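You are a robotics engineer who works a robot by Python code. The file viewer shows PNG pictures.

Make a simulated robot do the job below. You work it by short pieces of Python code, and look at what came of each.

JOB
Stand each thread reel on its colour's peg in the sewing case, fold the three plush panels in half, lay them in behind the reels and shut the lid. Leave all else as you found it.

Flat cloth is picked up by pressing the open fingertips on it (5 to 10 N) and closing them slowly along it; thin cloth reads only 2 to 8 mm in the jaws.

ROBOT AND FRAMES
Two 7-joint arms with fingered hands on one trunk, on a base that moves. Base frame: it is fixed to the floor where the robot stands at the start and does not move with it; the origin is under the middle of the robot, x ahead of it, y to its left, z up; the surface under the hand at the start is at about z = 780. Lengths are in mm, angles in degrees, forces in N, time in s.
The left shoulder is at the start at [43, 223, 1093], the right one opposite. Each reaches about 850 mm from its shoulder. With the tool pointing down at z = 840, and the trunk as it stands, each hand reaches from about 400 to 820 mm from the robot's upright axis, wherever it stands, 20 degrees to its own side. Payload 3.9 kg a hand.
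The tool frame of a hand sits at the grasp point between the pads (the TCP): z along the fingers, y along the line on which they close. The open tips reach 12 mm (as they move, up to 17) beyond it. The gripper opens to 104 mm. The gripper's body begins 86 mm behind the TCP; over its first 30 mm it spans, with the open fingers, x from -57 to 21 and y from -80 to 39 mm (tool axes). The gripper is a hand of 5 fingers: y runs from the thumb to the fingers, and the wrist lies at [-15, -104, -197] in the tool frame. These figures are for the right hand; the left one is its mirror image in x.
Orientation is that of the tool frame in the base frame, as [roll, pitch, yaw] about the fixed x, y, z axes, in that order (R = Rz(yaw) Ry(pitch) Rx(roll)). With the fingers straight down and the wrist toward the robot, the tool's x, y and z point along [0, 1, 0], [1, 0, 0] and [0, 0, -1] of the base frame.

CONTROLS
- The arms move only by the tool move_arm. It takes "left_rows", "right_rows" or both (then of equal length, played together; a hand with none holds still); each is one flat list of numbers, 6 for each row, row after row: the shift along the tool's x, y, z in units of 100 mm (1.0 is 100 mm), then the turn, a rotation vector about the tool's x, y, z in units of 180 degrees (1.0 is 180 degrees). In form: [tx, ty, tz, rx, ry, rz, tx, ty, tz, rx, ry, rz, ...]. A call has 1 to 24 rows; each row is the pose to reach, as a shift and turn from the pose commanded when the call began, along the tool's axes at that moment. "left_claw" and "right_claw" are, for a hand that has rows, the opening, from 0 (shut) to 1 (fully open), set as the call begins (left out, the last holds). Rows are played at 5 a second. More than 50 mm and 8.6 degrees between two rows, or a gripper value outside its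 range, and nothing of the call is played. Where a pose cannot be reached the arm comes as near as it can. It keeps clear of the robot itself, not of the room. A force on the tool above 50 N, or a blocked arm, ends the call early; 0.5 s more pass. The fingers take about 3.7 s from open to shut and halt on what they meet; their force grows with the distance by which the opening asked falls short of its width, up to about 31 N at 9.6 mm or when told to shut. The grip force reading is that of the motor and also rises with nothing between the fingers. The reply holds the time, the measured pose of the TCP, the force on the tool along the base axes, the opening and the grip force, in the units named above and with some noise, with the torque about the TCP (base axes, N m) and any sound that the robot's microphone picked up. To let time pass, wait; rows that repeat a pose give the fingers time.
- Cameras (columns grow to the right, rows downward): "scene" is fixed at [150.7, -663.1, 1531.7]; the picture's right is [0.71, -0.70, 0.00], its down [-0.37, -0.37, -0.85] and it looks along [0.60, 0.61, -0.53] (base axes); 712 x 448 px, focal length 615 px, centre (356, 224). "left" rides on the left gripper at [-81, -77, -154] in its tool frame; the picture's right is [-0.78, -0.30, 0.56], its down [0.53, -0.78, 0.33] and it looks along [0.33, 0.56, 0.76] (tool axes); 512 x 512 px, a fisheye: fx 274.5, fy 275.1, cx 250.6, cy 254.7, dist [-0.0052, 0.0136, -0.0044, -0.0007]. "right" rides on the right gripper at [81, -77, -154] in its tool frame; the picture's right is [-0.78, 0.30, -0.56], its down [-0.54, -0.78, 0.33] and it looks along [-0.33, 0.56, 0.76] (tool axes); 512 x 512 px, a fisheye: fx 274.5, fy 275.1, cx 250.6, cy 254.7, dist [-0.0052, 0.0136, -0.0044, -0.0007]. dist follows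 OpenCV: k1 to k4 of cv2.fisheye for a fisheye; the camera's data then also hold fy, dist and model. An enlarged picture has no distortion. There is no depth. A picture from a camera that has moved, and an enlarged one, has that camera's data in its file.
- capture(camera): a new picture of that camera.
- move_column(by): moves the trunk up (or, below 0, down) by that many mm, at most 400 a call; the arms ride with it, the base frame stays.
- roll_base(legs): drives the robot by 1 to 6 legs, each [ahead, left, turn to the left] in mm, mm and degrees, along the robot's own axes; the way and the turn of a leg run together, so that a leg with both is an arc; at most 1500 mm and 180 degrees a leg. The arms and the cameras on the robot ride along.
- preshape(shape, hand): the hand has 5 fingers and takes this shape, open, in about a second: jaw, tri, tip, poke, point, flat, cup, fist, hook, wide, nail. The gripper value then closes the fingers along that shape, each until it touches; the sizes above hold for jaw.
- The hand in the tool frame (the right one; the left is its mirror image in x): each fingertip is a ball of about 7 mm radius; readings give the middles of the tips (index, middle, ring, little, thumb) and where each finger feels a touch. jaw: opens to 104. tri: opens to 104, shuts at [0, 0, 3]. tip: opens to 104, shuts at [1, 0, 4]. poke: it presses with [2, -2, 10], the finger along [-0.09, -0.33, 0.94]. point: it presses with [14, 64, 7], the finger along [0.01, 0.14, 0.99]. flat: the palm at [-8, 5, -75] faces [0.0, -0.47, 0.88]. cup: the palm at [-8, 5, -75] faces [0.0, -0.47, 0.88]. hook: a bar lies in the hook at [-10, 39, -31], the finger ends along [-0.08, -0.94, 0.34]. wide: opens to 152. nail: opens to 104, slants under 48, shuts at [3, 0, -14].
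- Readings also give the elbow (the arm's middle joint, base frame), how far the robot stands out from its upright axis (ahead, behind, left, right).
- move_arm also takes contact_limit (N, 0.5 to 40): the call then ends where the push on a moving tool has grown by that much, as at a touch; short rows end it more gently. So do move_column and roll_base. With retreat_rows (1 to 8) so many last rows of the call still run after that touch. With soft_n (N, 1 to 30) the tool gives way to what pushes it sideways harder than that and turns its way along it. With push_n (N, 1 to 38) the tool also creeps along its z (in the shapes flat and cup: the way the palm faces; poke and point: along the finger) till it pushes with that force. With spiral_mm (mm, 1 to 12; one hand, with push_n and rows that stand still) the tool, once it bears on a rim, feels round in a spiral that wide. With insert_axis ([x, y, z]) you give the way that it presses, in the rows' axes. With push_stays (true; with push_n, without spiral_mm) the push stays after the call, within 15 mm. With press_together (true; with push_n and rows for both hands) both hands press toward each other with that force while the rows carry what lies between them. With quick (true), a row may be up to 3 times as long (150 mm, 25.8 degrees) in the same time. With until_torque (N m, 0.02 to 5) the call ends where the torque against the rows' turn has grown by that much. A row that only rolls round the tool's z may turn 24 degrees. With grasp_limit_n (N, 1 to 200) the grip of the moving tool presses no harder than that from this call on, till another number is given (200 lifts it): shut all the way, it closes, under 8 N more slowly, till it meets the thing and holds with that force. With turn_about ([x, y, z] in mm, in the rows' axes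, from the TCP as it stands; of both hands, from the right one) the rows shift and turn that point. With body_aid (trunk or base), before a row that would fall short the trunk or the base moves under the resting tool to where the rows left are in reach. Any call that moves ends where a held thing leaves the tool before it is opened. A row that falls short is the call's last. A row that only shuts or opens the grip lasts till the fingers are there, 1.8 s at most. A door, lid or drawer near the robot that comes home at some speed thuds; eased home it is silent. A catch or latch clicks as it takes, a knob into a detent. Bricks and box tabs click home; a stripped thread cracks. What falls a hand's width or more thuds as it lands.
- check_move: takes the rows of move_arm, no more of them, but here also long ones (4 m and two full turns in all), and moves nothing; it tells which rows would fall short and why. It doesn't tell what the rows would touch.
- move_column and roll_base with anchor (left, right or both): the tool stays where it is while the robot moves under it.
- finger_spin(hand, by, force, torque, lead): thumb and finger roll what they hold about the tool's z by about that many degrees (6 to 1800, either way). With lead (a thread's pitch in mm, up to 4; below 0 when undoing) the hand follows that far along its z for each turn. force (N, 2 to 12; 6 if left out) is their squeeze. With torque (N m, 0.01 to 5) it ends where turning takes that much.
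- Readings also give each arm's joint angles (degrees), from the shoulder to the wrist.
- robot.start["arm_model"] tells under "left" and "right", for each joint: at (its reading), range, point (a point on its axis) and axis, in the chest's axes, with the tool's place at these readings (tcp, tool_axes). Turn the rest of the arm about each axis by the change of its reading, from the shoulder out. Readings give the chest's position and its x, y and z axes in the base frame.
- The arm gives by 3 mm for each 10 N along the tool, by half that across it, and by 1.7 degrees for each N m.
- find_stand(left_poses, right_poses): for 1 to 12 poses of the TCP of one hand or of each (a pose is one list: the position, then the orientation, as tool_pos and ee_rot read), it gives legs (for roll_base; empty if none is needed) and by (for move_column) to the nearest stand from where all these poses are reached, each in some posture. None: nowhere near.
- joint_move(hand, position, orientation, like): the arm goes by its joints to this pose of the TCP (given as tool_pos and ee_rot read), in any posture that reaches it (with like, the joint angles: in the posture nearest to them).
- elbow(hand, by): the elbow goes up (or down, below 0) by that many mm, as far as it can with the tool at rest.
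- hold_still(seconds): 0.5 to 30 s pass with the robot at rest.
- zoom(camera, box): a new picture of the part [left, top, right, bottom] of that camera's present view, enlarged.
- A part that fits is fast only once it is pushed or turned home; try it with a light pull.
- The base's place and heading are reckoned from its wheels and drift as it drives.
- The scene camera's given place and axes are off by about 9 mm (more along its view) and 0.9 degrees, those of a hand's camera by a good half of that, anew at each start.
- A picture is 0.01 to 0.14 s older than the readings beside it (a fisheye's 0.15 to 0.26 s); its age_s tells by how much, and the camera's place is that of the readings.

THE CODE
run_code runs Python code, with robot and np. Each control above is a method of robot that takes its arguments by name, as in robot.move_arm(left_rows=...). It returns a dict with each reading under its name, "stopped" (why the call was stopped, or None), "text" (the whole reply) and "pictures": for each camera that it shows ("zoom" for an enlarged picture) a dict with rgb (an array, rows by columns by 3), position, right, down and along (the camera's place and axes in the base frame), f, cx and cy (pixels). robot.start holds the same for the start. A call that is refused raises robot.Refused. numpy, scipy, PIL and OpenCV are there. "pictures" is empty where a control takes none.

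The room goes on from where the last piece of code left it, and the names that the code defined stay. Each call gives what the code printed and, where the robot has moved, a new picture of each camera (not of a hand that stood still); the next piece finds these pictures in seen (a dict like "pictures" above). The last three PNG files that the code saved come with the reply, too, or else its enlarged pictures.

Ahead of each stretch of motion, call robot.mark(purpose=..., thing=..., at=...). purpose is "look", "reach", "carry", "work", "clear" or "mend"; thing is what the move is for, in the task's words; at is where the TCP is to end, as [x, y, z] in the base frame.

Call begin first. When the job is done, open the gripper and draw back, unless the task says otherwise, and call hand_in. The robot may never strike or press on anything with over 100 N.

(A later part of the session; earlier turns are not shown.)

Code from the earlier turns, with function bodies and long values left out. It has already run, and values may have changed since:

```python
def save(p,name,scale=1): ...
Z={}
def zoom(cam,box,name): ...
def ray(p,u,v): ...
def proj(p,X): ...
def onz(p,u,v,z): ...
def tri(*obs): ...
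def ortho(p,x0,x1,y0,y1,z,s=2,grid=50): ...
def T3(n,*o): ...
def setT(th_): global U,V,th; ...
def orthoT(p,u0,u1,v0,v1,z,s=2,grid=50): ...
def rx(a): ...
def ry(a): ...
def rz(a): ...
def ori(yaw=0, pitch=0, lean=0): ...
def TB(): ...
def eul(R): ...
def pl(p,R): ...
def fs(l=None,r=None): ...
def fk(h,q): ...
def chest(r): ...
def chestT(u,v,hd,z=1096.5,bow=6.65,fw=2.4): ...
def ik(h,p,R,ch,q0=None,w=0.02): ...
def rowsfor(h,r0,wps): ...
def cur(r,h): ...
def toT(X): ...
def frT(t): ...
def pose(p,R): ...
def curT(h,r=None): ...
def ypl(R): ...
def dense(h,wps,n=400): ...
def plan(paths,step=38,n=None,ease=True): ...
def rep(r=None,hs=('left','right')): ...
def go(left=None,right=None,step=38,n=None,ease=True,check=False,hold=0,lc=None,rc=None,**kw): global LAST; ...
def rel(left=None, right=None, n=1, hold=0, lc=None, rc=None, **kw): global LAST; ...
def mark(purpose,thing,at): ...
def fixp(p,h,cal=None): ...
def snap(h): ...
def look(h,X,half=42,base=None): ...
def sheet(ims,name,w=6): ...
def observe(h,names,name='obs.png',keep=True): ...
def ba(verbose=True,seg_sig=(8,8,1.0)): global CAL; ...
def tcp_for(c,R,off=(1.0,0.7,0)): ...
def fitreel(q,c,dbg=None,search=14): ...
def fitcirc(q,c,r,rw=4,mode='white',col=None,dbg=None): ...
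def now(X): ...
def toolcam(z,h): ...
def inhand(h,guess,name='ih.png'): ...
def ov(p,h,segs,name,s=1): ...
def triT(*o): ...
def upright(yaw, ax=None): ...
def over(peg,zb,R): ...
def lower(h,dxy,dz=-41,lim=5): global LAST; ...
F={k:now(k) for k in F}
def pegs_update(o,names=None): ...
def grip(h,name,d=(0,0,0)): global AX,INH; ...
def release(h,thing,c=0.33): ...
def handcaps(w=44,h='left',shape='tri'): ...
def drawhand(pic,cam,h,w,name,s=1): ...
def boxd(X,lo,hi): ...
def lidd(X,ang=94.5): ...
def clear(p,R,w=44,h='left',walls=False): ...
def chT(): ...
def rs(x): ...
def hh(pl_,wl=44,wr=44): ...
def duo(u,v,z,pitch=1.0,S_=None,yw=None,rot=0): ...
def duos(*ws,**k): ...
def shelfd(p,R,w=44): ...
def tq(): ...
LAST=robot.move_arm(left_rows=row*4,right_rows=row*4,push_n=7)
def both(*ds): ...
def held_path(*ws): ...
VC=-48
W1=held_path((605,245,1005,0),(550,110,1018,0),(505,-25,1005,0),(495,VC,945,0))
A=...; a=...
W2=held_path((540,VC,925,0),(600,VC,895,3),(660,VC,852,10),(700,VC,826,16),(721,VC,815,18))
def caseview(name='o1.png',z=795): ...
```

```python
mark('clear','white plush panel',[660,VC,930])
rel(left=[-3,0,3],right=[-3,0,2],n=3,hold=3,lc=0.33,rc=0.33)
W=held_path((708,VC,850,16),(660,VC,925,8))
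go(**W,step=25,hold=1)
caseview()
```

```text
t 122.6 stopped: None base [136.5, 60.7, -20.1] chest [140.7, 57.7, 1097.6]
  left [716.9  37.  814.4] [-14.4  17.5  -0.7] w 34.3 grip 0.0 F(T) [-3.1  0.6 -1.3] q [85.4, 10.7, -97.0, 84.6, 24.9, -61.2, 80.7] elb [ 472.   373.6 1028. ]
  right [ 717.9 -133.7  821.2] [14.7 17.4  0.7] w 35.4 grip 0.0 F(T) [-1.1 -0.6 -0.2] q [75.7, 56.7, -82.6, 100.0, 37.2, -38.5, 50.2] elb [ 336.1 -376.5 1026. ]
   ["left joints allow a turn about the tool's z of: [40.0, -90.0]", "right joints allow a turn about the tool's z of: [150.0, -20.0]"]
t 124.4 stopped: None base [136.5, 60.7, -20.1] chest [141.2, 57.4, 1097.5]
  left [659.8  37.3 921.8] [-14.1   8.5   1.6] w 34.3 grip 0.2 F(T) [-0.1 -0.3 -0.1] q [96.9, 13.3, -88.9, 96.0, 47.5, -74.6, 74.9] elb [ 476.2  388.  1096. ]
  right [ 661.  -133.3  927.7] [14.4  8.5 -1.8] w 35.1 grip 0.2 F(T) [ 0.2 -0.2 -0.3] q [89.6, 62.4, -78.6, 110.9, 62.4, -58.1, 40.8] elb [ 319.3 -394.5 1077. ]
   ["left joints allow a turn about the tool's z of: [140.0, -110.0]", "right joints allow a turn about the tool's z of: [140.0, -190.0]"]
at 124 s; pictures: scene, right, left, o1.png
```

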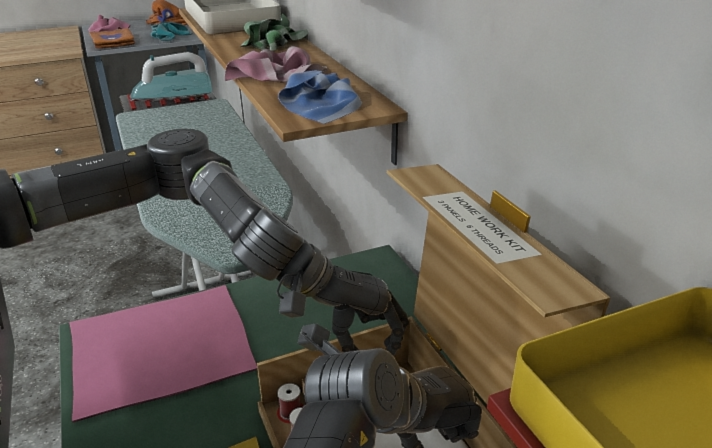

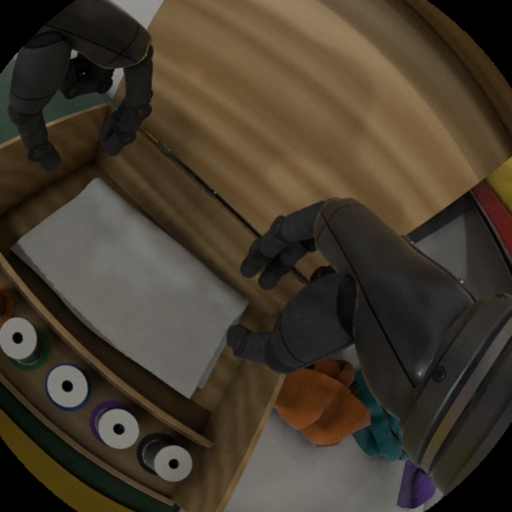

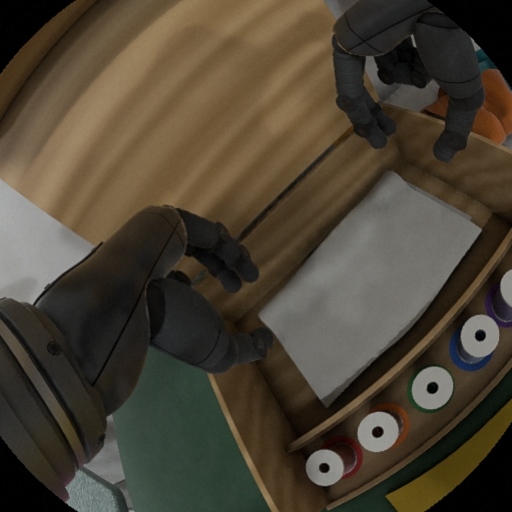

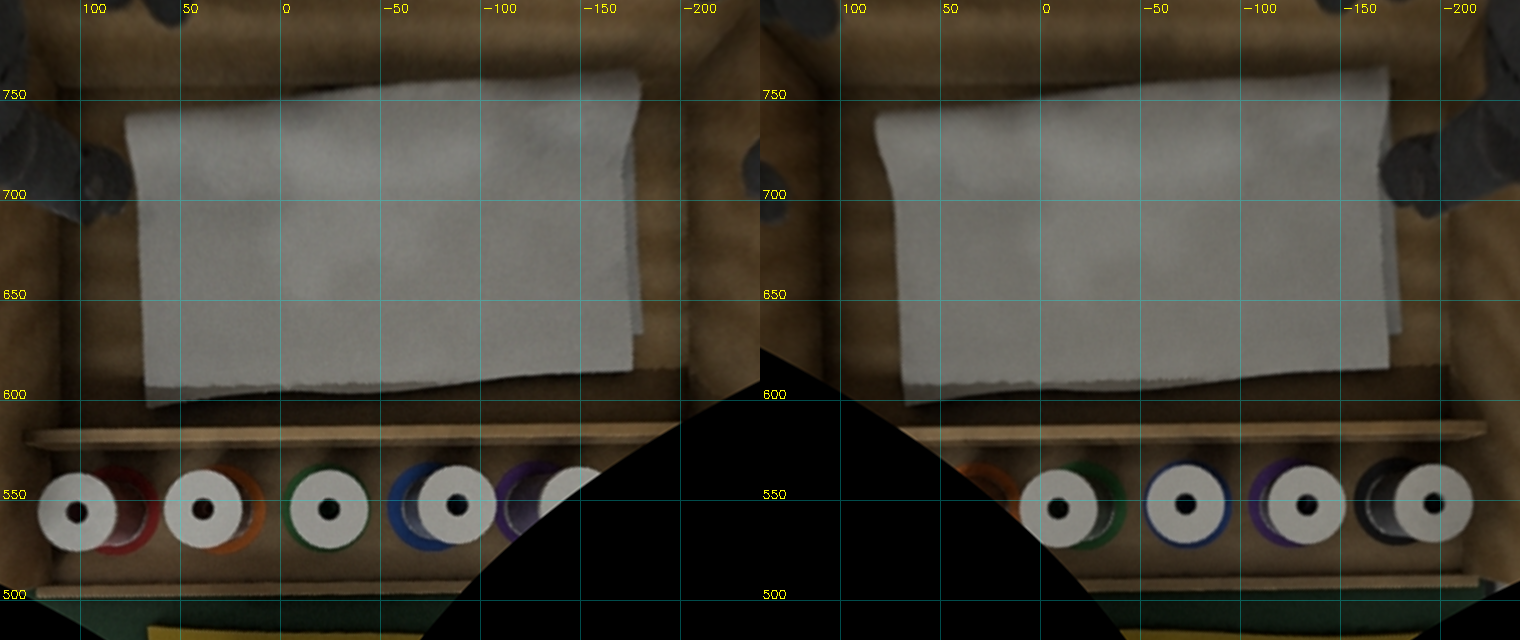

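```python
o=observe('left',['Pred'],'oL.png',keep=False)
bT=toT([*LAST['robot x, y, heading'][:2],0]);print('base',bT)
for tu,tv in [(-20,85),(-40,80)]:
    sh=np.array([bT[0]-tu,bT[1]-tv,0])
    print('stand',tu,tv)
    for seq in ([(480,150,960),(382,335,860),(382,335,794),(382,335,945),(420,100,950),(495,VC,945),(600,VC,895),(714,VC,830,18)],[(450,-70,940),(357,-71,860),(357,-71,794),(357,-71,930),(495,VC,935),(714,VC,840,18)]):
        ws=[(*(np.array(w[:3])+sh),*w[3:]) for w in seq]
        e=duos(*ws);print(robot.check_move(left_rows=rowsfor('left',curT('left'),e['left']),right_rows=rowsfor('right',curT('right'),e['right']))['text'].split('\nleft fingertips')[0])
    ch=chestT(tu,tv,0)
    for w in [(382,335,794),(357,-71,794),(357,-71,930),(714,VC,830,18)]:
        l,r=duo(*w)
        print(w,[(ik(h,*x,ch,np.array([90,40,-85,110,55,-65,60.]))[0].round(0),round(ik(h,*x,ch,np.array([90,40,-85,110,55,-65,60.]))[1],1)) for h,x in (('left',l),('right',r))])
```

```text
Pred [543.3  81.6 797.5] r 16.26 inl 0.57
base [109.  109.5   0. ]
stand -20 85
every row is in reach
every row is in reach
(382, 335, 794) [(array([ 80.,  89., -95., 125.,  57., -38.,  37.]), np.float64(0.0)), (array([ 80.,  -2., -94., 100.,  35., -86.,  92.]), np.float64(0.0))]
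(357, -71, 794) [(array([ 77.,  13., -94., 119.,  32., -90.,  93.]), np.float64(0.0)), (array([ 77.,  79., -95., 137.,  38., -51.,  62.]), np.float64(0.0))]
(357, -71, 930) [(array([ 98.,  12., -85., 122.,  56., -94.,  95.]), np.float64(0.0)), (array([ 95.,  82., -80., 141.,  70., -66.,  50.]), np.float64(0.0))]
(714, -48, 830, 18) [(array([ 86.,   1., -91.,  47.,  41., -40.,  54.]), np.float64(0.0)), (array([ 84.,  36., -88.,  64.,  59., -30.,  29.]), np.float64(0.0))]
stand -40 80
every row is in reach
every row is in reach
(382, 335, 794) [(array([ 81.,  86., -94., 121.,  60., -38.,  35.]), np.float64(0.0)), (array([ 80.,  -3., -94.,  96.,  36., -83.,  89.]), np.float64(0.0))]
(357, -71, 794) [(array([ 78.,  14., -93., 117.,  33., -87.,  90.]), np.float64(0.0)), (array([ 78.,  76., -93., 133.,  40., -51.,  61.]), np.float64(0.0))]
(357, -71, 930) [(array([ 97.,  14., -85., 120.,  55., -92.,  91.]), np.float64(0.0)), (array([ 94.,  78., -80., 137.,  70., -67.,  50.]), np.float64(0.0))]
(714, -48, 830, 18) [(array([ 86.,  -3., -90.,  36.,  46., -36.,  46.]), np.float64(0.0)), (array([ 84.,  32., -85.,  56.,  64., -29.,  21.]), np.float64(0.0))]
at 124 s; pictures: scene, oL.png
```

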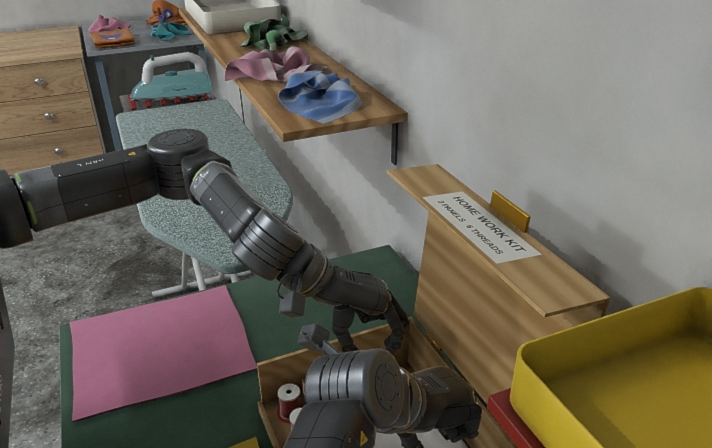

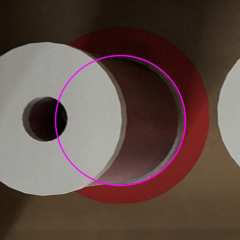

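```python
order=['red','orange','green','blue','purple','black']
for k in order:F['R'+k]=np.r_[F['P'+k][:2],840.5]
def reels(hs=('left','right')):
    out={}
    for h in hs:
        b=snap(h);qb=fixp(b,h);dbg=[]
        for k in order:
            X=F['R'+k];uv=proj(qb,X)[0]
            if np.hypot(*(uv-[250,255]))>285 or uv.min()<15 or uv.max()>497:continue
            half=int(np.clip(275*42/np.linalg.norm(X-qb['position']),30,70))
            c,r,inl=fitreel(fixp(look(h,X,half,b),h),X,dbg)
            if inl>0.8 and abs(r-16)<0.5:out.setdefault(k,[]).append(c);print(h,k,c,round(r,2),'d',c-X)
    return {k:np.mean(v,0) for k,v in out.items()}
a0=reels()
for k,c in a0.items():F['R'+k]=c
mark('reach','pink plush panel',[382,335,794])
LAST=robot.roll_base(legs=[[-135,-22,0]]);rep()
W=duos((470,80,945,2),(400,290,905,0.3))
go(**W,lc=0.56,rc=0.56,hold=1)
a1=reels()
bl=snap('left');br=snap('right')
save(np.hstack([ortho(fixp(bl,'left'),190,580,150,500,784,2,50),ortho(fixp(br,'right'),190,580,150,500,784,2,50)]),'o1.png')
```

```text
left red [543.4  81.8 840.5] 16.13 d [-0.8  1.   0. ]
left orange [544.8  29.4 840.5] 16.12 d [-0.2  0.6  0. ]
left green [544.7 -23.  840.5] 16.12 d [-1.   0.2  0. ]
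left blue [546.5 -76.3 840.5] 16.12 d [ 0.1 -1.1  0. ]
right green [546.1 -22.  840.5] 16.08 d [0.4 1.2 0. ]
right blue [548.  -75.2 840.5] 16.13 d [1.5 0.  0. ]
right purple [ 547.6 -125.9  840.5] 16.09 d [0.4 1.3 0. ]
right black [ 548.3 -178.9  840.5] 16.08 d [0.4 0.3 0. ]
t 126.2 stopped: None base [6.2, 88.9, -20.9] chest [9.8, 84.0, 1097.6]
  left [527.2  13.  923.1] [-14.5   8.4   1.6] w 34.3 grip 0.0 F(T) [-0.1 -0.1  0.1] q [97.0, 13.2, -88.8, 95.8, 47.7, -74.6, 74.7] elb [ 346.1  364.9 1097. ]
  right [ 527.5 -157.3  928.7] [14.1  8.6 -1.8] w 35.1 grip 0.0 F(T) [ 0.1 -0.5  0. ] q [89.6, 62.4, -78.6, 111.0, 62.3, -58.1, 40.8] elb [ 185.6 -416.7 1077. ]
t 129.8 stopped: None base [6.2, 88.9, -20.9] chest [11.5, 87.8, 1097.1]
  left [401.3 376.3 903.6] [-14.    0.2   4. ] w 57.0 grip 0.0 F(T) [-0.2 -0.3  0.1] q [91.6, 83.1, -83.1, 129.6, 71.6, -59.2, 39.1] elb [  83.2  633.9 1090. ]
  right [401.  204.4 904.1] [13.8  0.4 -3.8] w 55.9 grip 0.1 F(T) [0.  0.  0.1] q [93.2, 5.7, -85.6, 108.3, 50.7, -89.7, 88.0] elb [ 347.2 -149.2 1075. ]
   ["left joints allow a turn about the tool's z of: [210.0, -130.0]", "right joints allow a turn about the tool's z of: [110.0, -200.0]"]
at 130 s; pictures: scene, right, left, o1.png
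```

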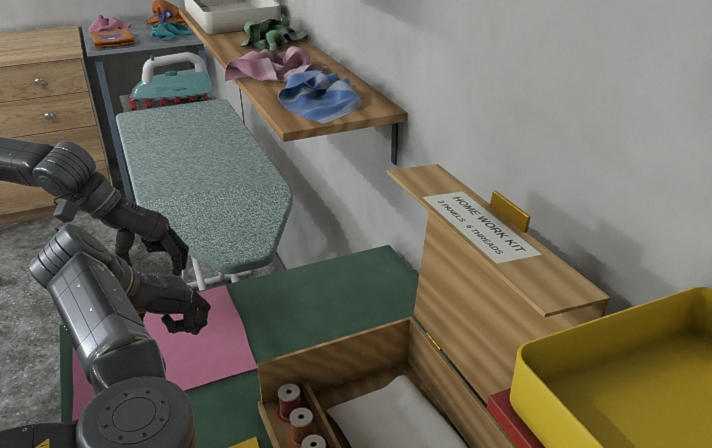

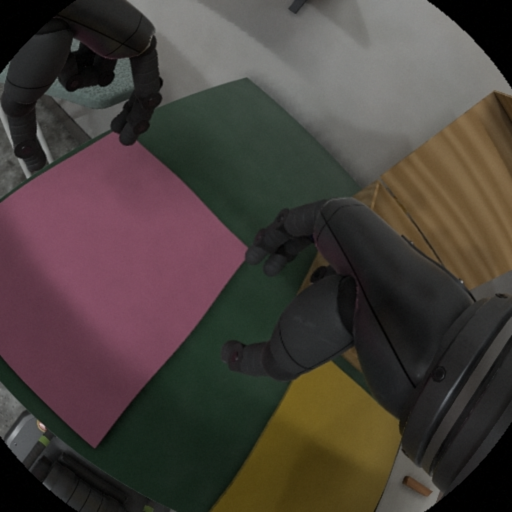

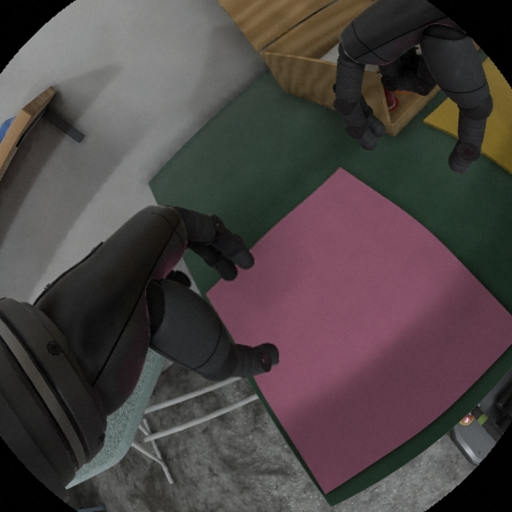

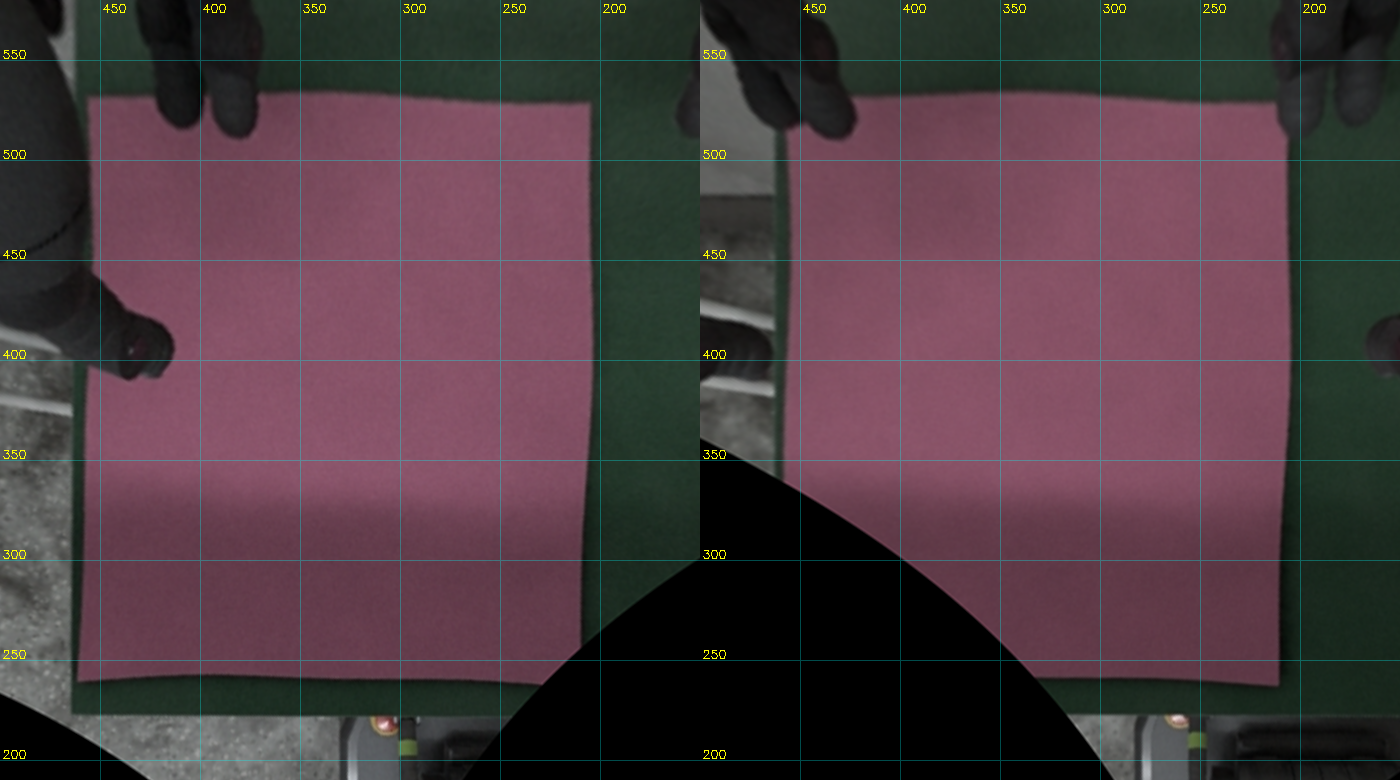

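```python
W=duos((386,329,835,0.3),(386,331,799,0.3))
go(**W,step=32)
tq()
rel(left=[0,0,0],right=[0,0,0],n=5,push_n=7);tq()
```

```text
t 131.2 stopped: None base [6.2, 88.9, -20.9] chest [11.2, 88.4, 1098.0]
  left [386.1 415.8 799.3] [-14.    0.3   4. ] w 57.0 grip 0.0 F(T) [-0.2 -0.3  0. ] q [78.2, 87.7, -91.9, 125.6, 57.8, -40.2, 38.4] elb [  54.9  638.3 1083. ]
  right [384.9 245.3 799.2] [14.4  0.2 -3.8] w 55.9 grip 0.1 F(T) [-0.2 -0.2  0. ] q [83.2, -1.3, -96.1, 100.8, 38.4, -83.5, 93.1] elb [ 337.5 -109.1 1017. ]
   ["left joints allow a turn about the tool's z of: [200.0, -130.0]", "right joints allow a turn about the tool's z of: [70.0, -170.0]"]
left torque tool [-10.  42. -29.] tips [-9.1, 36.4, 3.4] [8.7, 35.8, 4.4] [0.0, -36.8, 3.0]
right torque tool [-29.  13.  -2.] tips [9.4, 36.6, 4.1] [-9.7, 35.5, 4.8] [-0.4, -35.9, 3.2]
t 132.8 stopped: None base [6.2, 88.9, -20.9] chest [9.6, 88.1, 1098.1]
  left [385.6 415.8 793.9] [-14.    0.4   3.9] w 58.3 grip 0.1 F(T) [-1.   0.5  7.7] q [77.4, 87.4, -92.3, 125.0, 56.5, -39.3, 39.1] elb [  57.1  638.1 1082. ]
  right [384.8 245.3 793.8] [14.3  0.6 -3.8] w 57.2 grip 0.0 F(T) [ 0.6 -1.3  7.2] q [82.5, -1.5, -96.7, 100.3, 37.3, -83.0, 93.2] elb [ 336.2 -108.5 1013. ]
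   ["left joints allow a turn about the tool's z of: [200.0, -130.0]", "right joints allow a turn about the tool's z of: [70.0, -160.0]"]
left torque tool [ 25.  78. -51.] tips [-8.0, 36.4, 4.5] [8.7, 35.8, 4.4] [0.7, -37.6, 3.0]
right torque tool [-130.  -15.  -39.] tips [7.9, 35.6, 3.7] [-9.7, 35.5, 4.8] [-0.4, -35.9, 3.2]
at 133 s; pictures: scene, right, left
```

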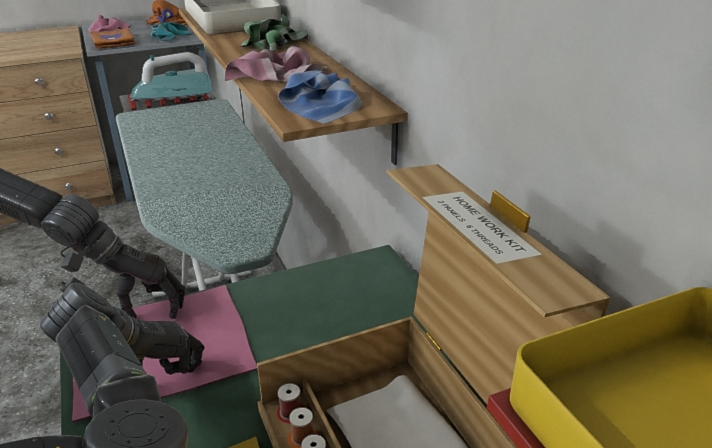

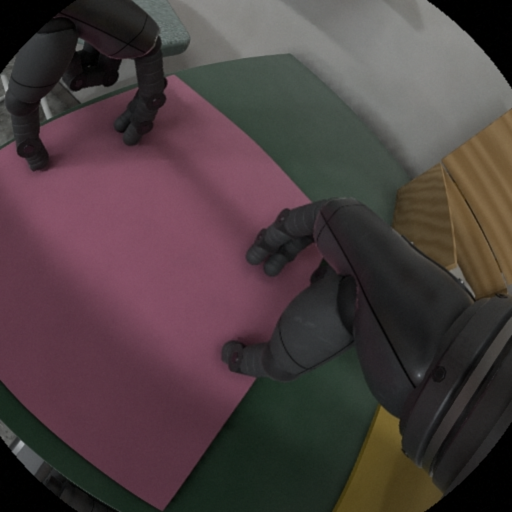

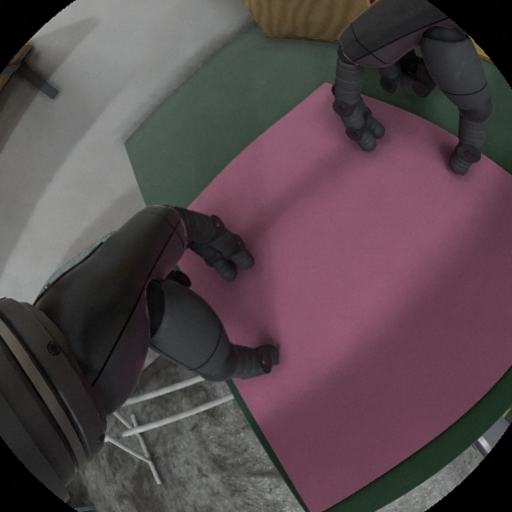

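```python
mark('work','pink plush panel',[386,331,794])
rel(left=[0,0,0],right=[0,0,0],n=12,push_n=7,lc=0.0,rc=0.0)
tq()
bl=snap('left');br=snap('right')
save(np.hstack([ortho(fixp(bl,'left'),190,580,150,500,784,2,50),ortho(fixp(br,'right'),190,580,150,500,784,2,50)]),'o1.png')
```

```text
t 138.2 stopped: None base [6.2, 88.9, -20.9] chest [9.5, 88.4, 1098.1]
  left [385.4 416.2 793.4] [-14.1   0.4   3.8] w 1.4 grip 31.1 F(T) [-0.5  1.   7.1] q [77.2, 87.4, -92.2, 125.0, 56.2, -39.2, 39.1] elb [  57.1  638.1 1082. ]
  right [383.3 245.9 793.8] [14.4  0.4 -4. ] w 1.4 grip 30.9 F(T) [-1.2  0.1  6.8] q [82.3, -1.4, -96.5, 100.4, 37.4, -83.1, 93.1] elb [ 336.2 -108.5 1012. ]
   ["left joints allow a turn about the tool's z of: [200.0, -130.0]", "right joints allow a turn about the tool's z of: [70.0, -160.0]"]
left torque tool [ 55.  82. -23.] tips [-8.3, -1.1, 3.2] [9.8, 0.2, -0.7] [-1.9, -16.6, 1.9]
right torque tool [10.  9. 11.] tips [9.3, 0.8, 3.8] [-7.8, 11.3, 1.1] [-1.1, -7.8, 1.9]
at 138 s; pictures: scene, right, left, o1.png
```

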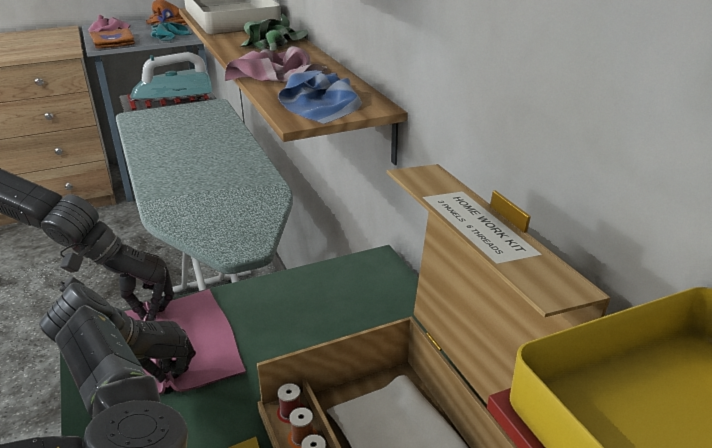

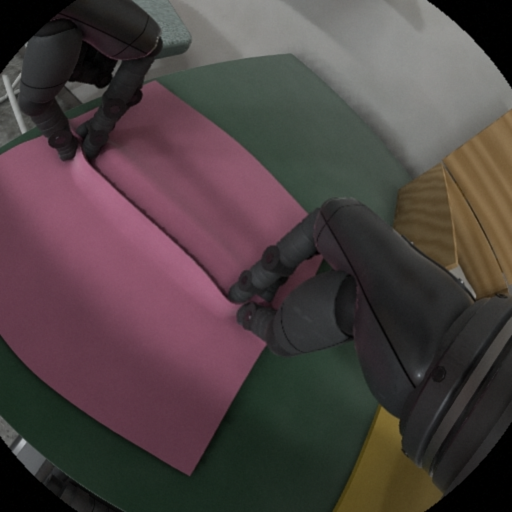

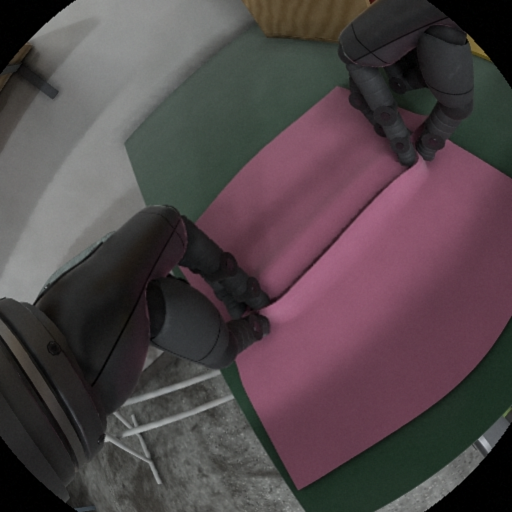

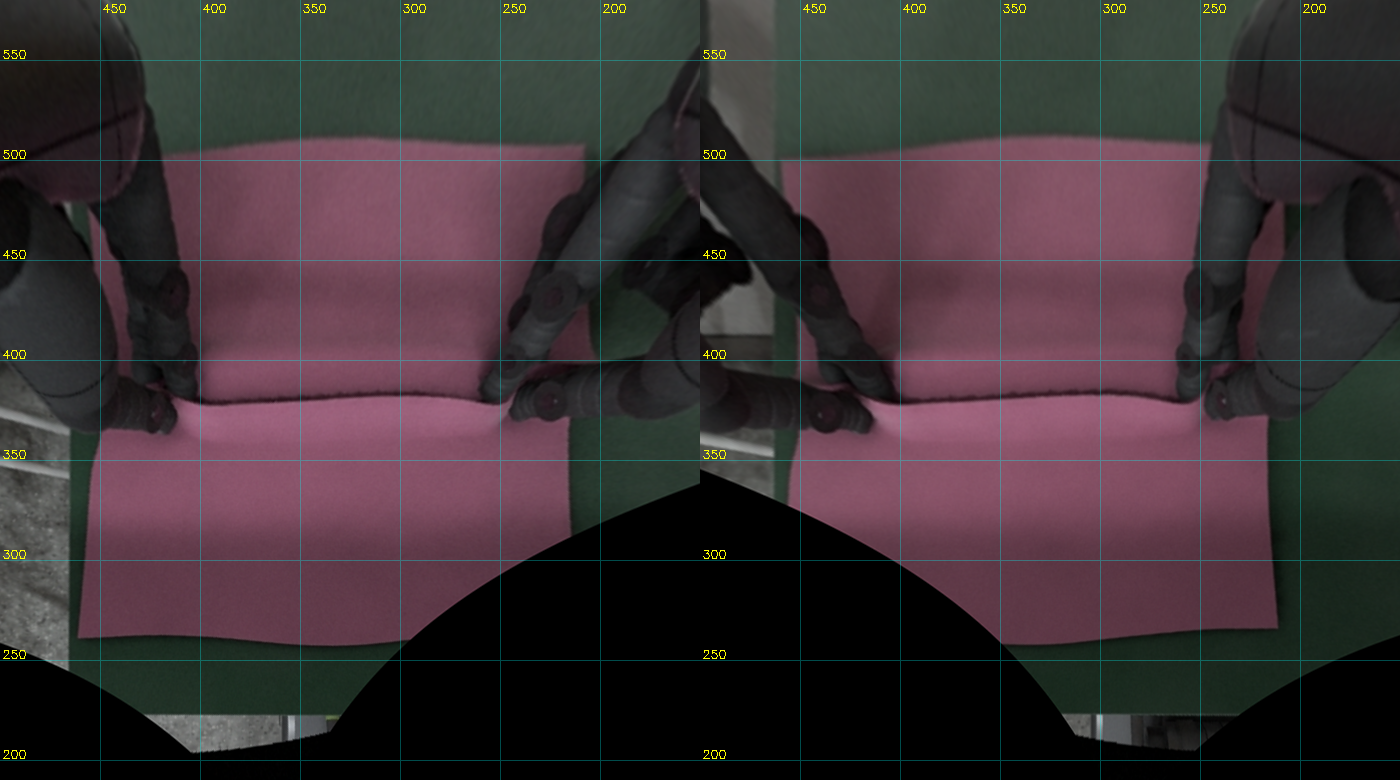

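```python
mark('work','pink plush panel',[390,310,945])
W=held_path((385,331,830,0.4),(388,318,925,0.4),(400,230,952,0.4),(420,40,952,0.4),(440,VC,950,0.4))
go(**W,step=26,hold=1)
a1=reels()
Z['hl']=snap('left');Z['hr']=snap('right')
```

```text
t 143.8 stopped: None base [6.2, 88.9, -20.9] chest [10.6, 84.2, 1097.5]
  left [441.8  37.4 946.9] [-14.    0.3   3.9] w 0.3 grip 30.8 F(T) [-0.3 -0.7 -0.1] q [98.1, 18.1, -82.5, 110.3, 58.3, -85.9, 79.3] elb [ 340.   392.6 1105. ]
  right [ 440.3 -133.5  946.6] [14.3  0.2 -4. ] w 1.1 grip 30.4 F(T) [ 0.2  0.4 -0.1] q [87.7, 65.3, -69.4, 123.9, 70.6, -73.0, 45.9] elb [ 170.8 -425.5 1077. ]
   ["left joints allow a turn about the tool's z of: [210.0, -120.0]", "right joints allow a turn about the tool's z of: [150.0, -200.0]"]
left orange [545.5  29.1 840.5] 16.02 d [ 0.8 -0.4  0. ]
left green [545.3 -23.1 840.5] 16.01 d [-0.1 -0.7  0. ]
left blue [547.  -76.1 840.5] 16.0 d [-0.2 -0.4  0. ]
left purple [ 546.3 -126.6  840.5] 16.02 d [-1.3 -0.7  0. ]
left black [ 547.  -179.4  840.5] 15.98 d [-1.3 -0.5  0. ]
right red [545.4  82.  840.5] 16.09 d [2.  0.2 0. ]
right orange [546.6  29.8 840.5] 16.07 d [1.8 0.4 0. ]
right green [546.4 -22.6 840.5] 16.08 d [ 1.  -0.1  0. ]
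right blue [548.2 -75.6 840.5] 16.07 d [0.9 0.1 0. ]
right purple [ 547.6 -126.2  840.5] 16.03 d [ 0.  -0.3  0. ]
at 144 s; pictures: scene, right, left, 402_zoom.png, 403_zoom.png, 404_zoom.png
```

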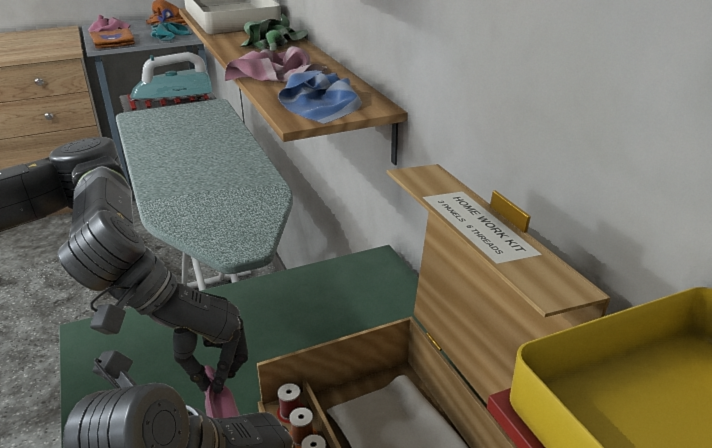

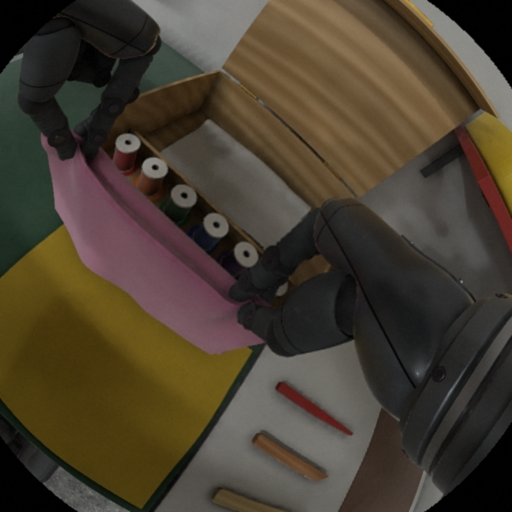

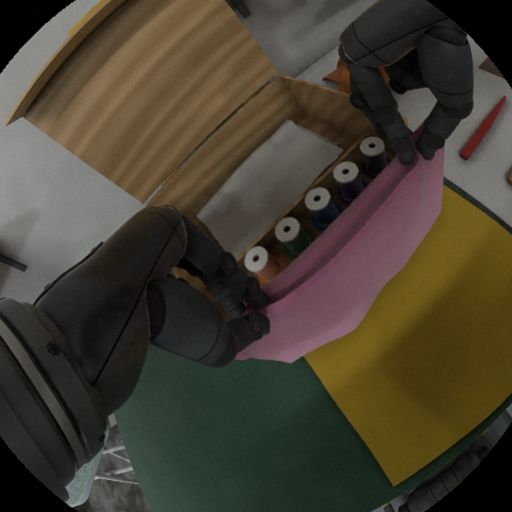

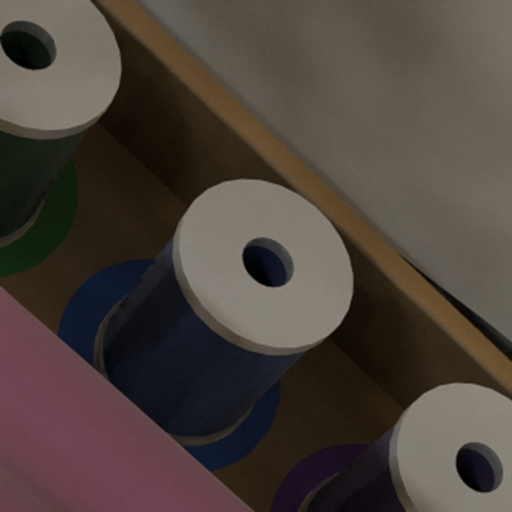

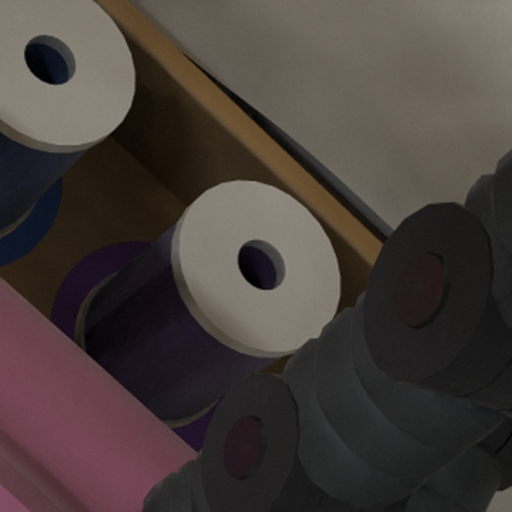

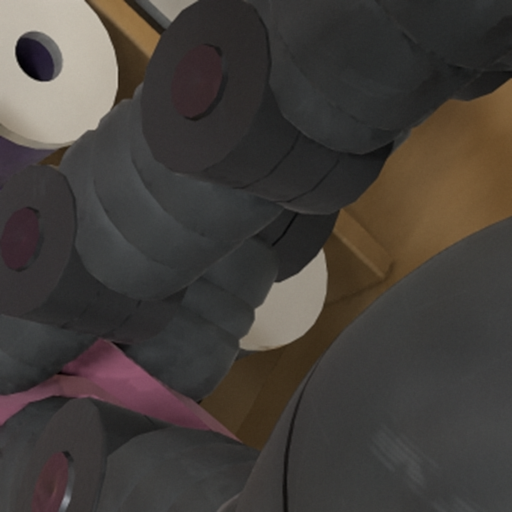

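```python
mark('carry','pink plush panel',[719,VC,830])
W2=held_path((495,VC,940,0),(545,VC,923,1),(600,VC,897,5),(660,VC,860,12),(700,VC,838,19),(720,VC,830,22))
print(clear(*W2['left'][-1],34,'left',True))
go(**W2,step=21,hold=1)
caseview(z=803)
```

```text
{'lid': 16, 'wall': 159, 'table': 27, 'L': 26, 'R': 182, 'B': 8, 'div': 67}
t 148.0 stopped: None base [6.2, 88.9, -20.9] chest [11.9, 83.8, 1097.6]
  left [720.8  37.3 831.2] [-14.7  21.3  -1.8] w 0.0 grip 31.3 F(T) [-0.8 -0.7  0. ] q [84.5, 2.0, -89.9, 49.2, 32.0, -39.8, 59.3] elb [ 343.3  300.9 1025. ]
  right [ 718.9 -133.8  830. ] [14.8 21.2  1.5] w 0.3 grip 30.7 F(T) [ 0.3 -0.2 -0.3] q [76.1, 35.5, -73.8, 65.7, 49.8, -31.4, 25.9] elb [ 280.4 -310.8 1002. ]
   ["left joints allow a turn about the tool's z of: [20.0, -50.0]", "right joints allow a turn about the tool's z of: [100.0, 0.0]"]
at 148 s; pictures: scene, right, left, o1.png
```

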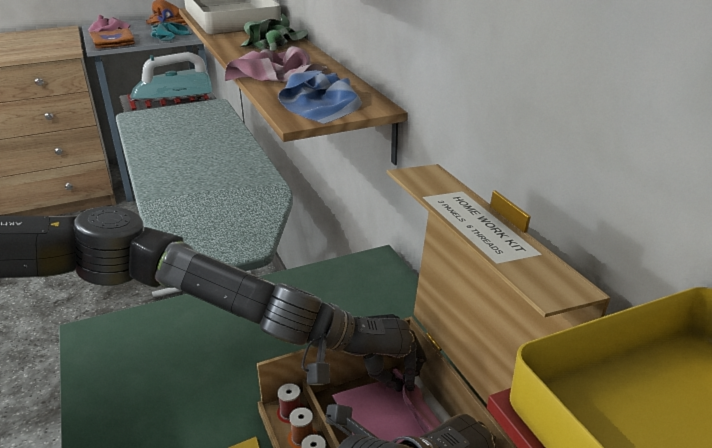

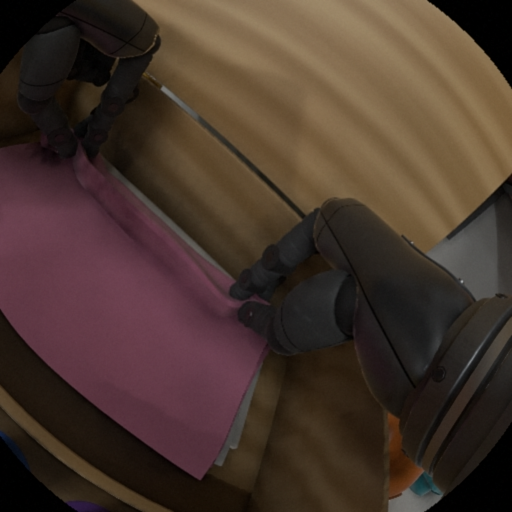

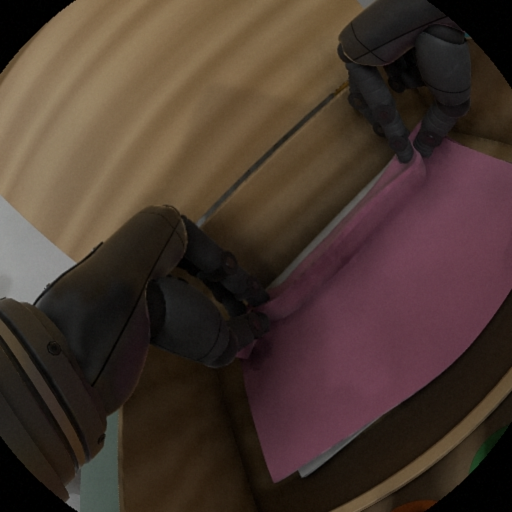

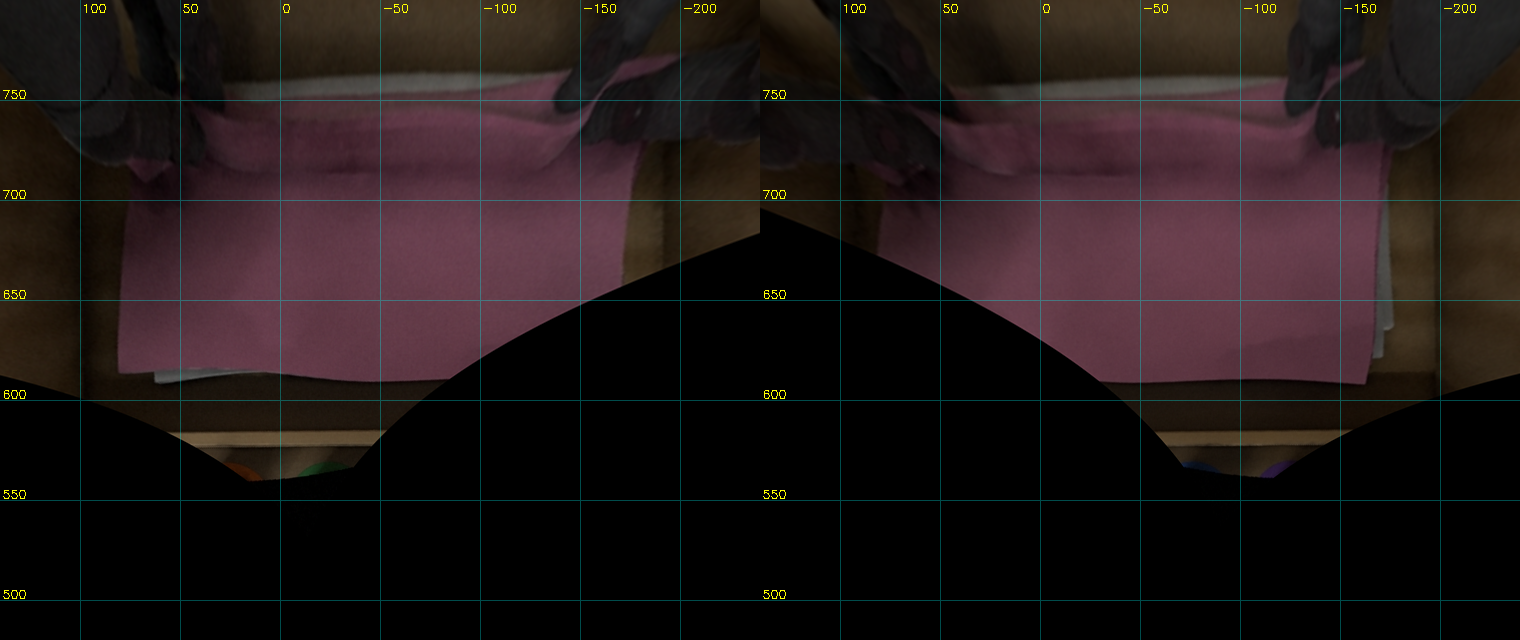

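```python
mark('clear','pink plush panel',[600,VC,930])
rel(left=[-6,0,3],right=[-6,0,3],n=2,hold=3,lc=0.31,rc=0.31)
W=held_path((704,VC,865,19),(640,VC,925,8))
go(**W,step=25,hold=1)
caseview(z=803)
Z['m1']=look('right',[670,-175,800],60);Z['m2']=look('left',[670,75,800],60)
save(np.hstack([Z['m2']['rgb'],Z['m1']['rgb']]).astype(float).__mul__(1.7).clip(0,255).astype(np.uint8),'m.png')
```

```text
t 149.4 stopped: None base [6.2, 88.9, -20.9] chest [12.1, 83.7, 1097.6]
  left [714.9  37.3 834.4] [-14.7  21.4  -1.8] w 33.8 grip 0.2 F(T) [ 0.1 -0.1 -0.1] q [84.6, 3.3, -89.7, 52.3, 30.8, -41.4, 60.6] elb [ 343.6  308.5 1026. ]
  right [ 713.3 -133.8  832. ] [14.8 21.2  1.5] w 34.0 grip 0.1 F(T) [ 0.4 -0.7 -0.7] q [75.7, 36.6, -73.4, 67.9, 48.5, -32.3, 27.4] elb [ 276.9 -315.3 1001. ]
   ["left joints allow a turn about the tool's z of: [20.0, -50.0]", "right joints allow a turn about the tool's z of: [110.0, -10.0]"]
t 151.2 stopped: None base [6.2, 88.9, -20.9] chest [12.0, 83.6, 1097.2]
  left [640.8  37.3 925.1] [-14.5   8.4   1.7] w 33.5 grip 0.1 F(T) [-0.2 -0.6 -0.1] q [95.4, 9.6, -85.5, 69.9, 53.1, -62.2, 54.3] elb [ 349.3  344.8 1088. ]
  right [ 638.9 -133.9  924.5] [14.6  8.5 -2. ] w 33.8 grip 0.0 F(T) [ 0.4 -0.3 -0.3] q [86.9, 44.3, -72.6, 83.7, 64.3, -57.2, 27.3] elb [ 263.6 -351.3 1058. ]
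   ["left joints allow a turn about the tool's z of: [70.0, -70.0]", "right joints allow a turn about the tool's z of: [130.0, -80.0]"]
at 151 s; pictures: scene, right, left, o1.png, m.png
```

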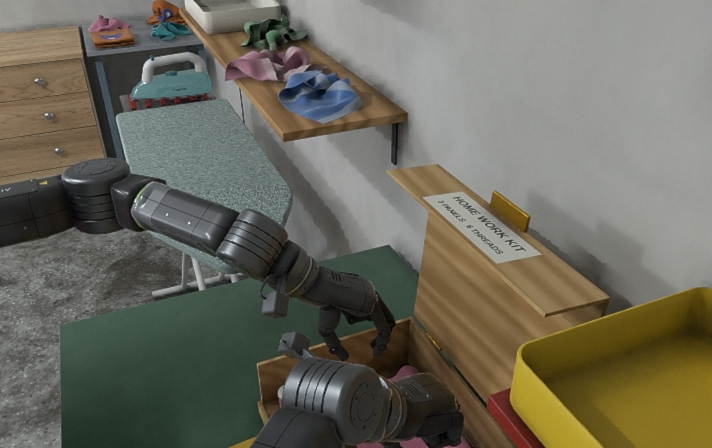

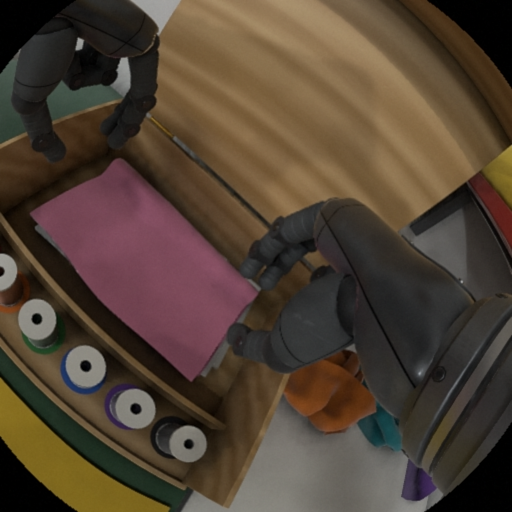

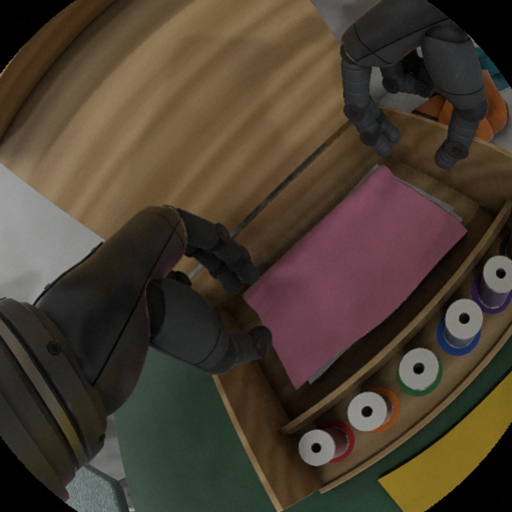

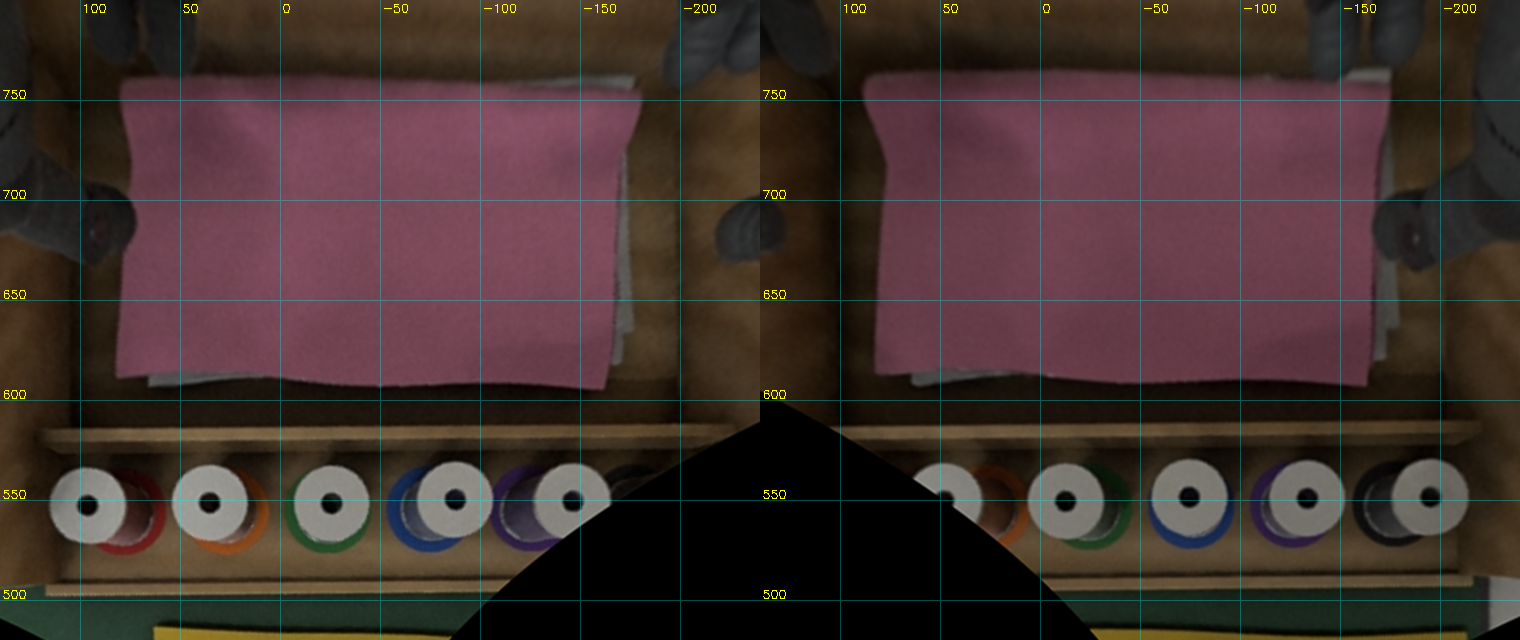

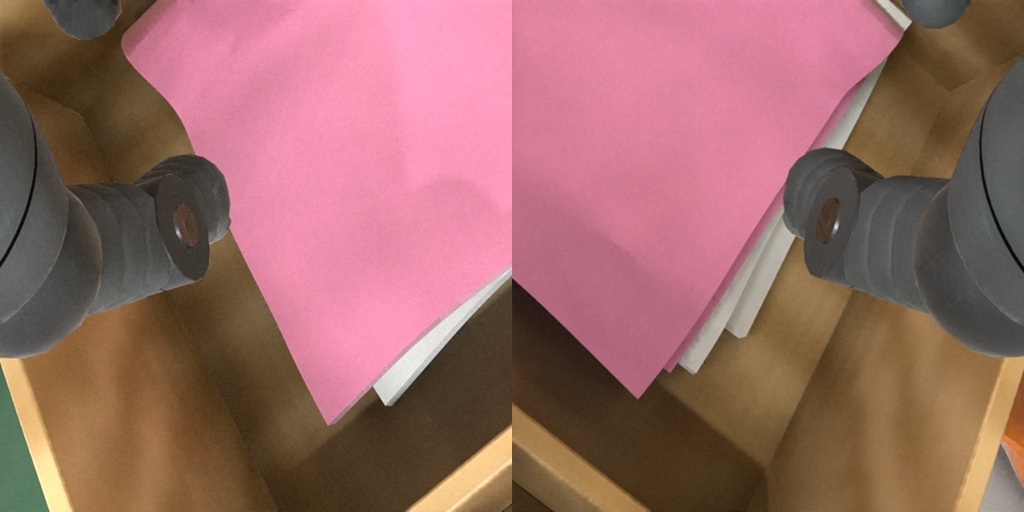

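```python
S=186
mark('reach','yellow plush panel',[357,-76,794])
W=duos((500,-62,930,3),(372,-76,895,0.3))
go(**W,lc=0.56,rc=0.56,hold=1)
bl=snap('left');br=snap('right')
save(np.hstack([ortho(fixp(bl,'left'),190,540,-260,110,784,2,50),ortho(fixp(br,'right'),190,540,-260,110,784,2,50)]),'o1.png')
```

```text
t 153.4 stopped: None base [6.2, 88.9, -20.9] chest [9.7, 84.0, 1096.9]
  left [371.1  17.4 895.2] [-14.1   0.7   3.9] w 57.2 grip 0.1 F(T) [-0.2 -0.2  0.3] q [93.2, 13.6, -87.5, 120.8, 50.1, -91.3, 93.1] elb [ 345.3  366.8 1075. ]
  right [ 371.9 -168.5  896.2] [14.1  0.5 -3.9] w 57.0 grip 0.0 F(T) [0.1 0.1 0.1] q [79.8, 81.2, -72.3, 137.0, 65.3, -62.7, 47.5] elb [  84.8 -455.5 1079. ]
   ["left joints allow a turn about the tool's z of: [240.0, -90.0]", "right joints allow a turn about the tool's z of: [110.0, -220.0]"]
at 153 s; pictures: scene, right, left, o1.png
```

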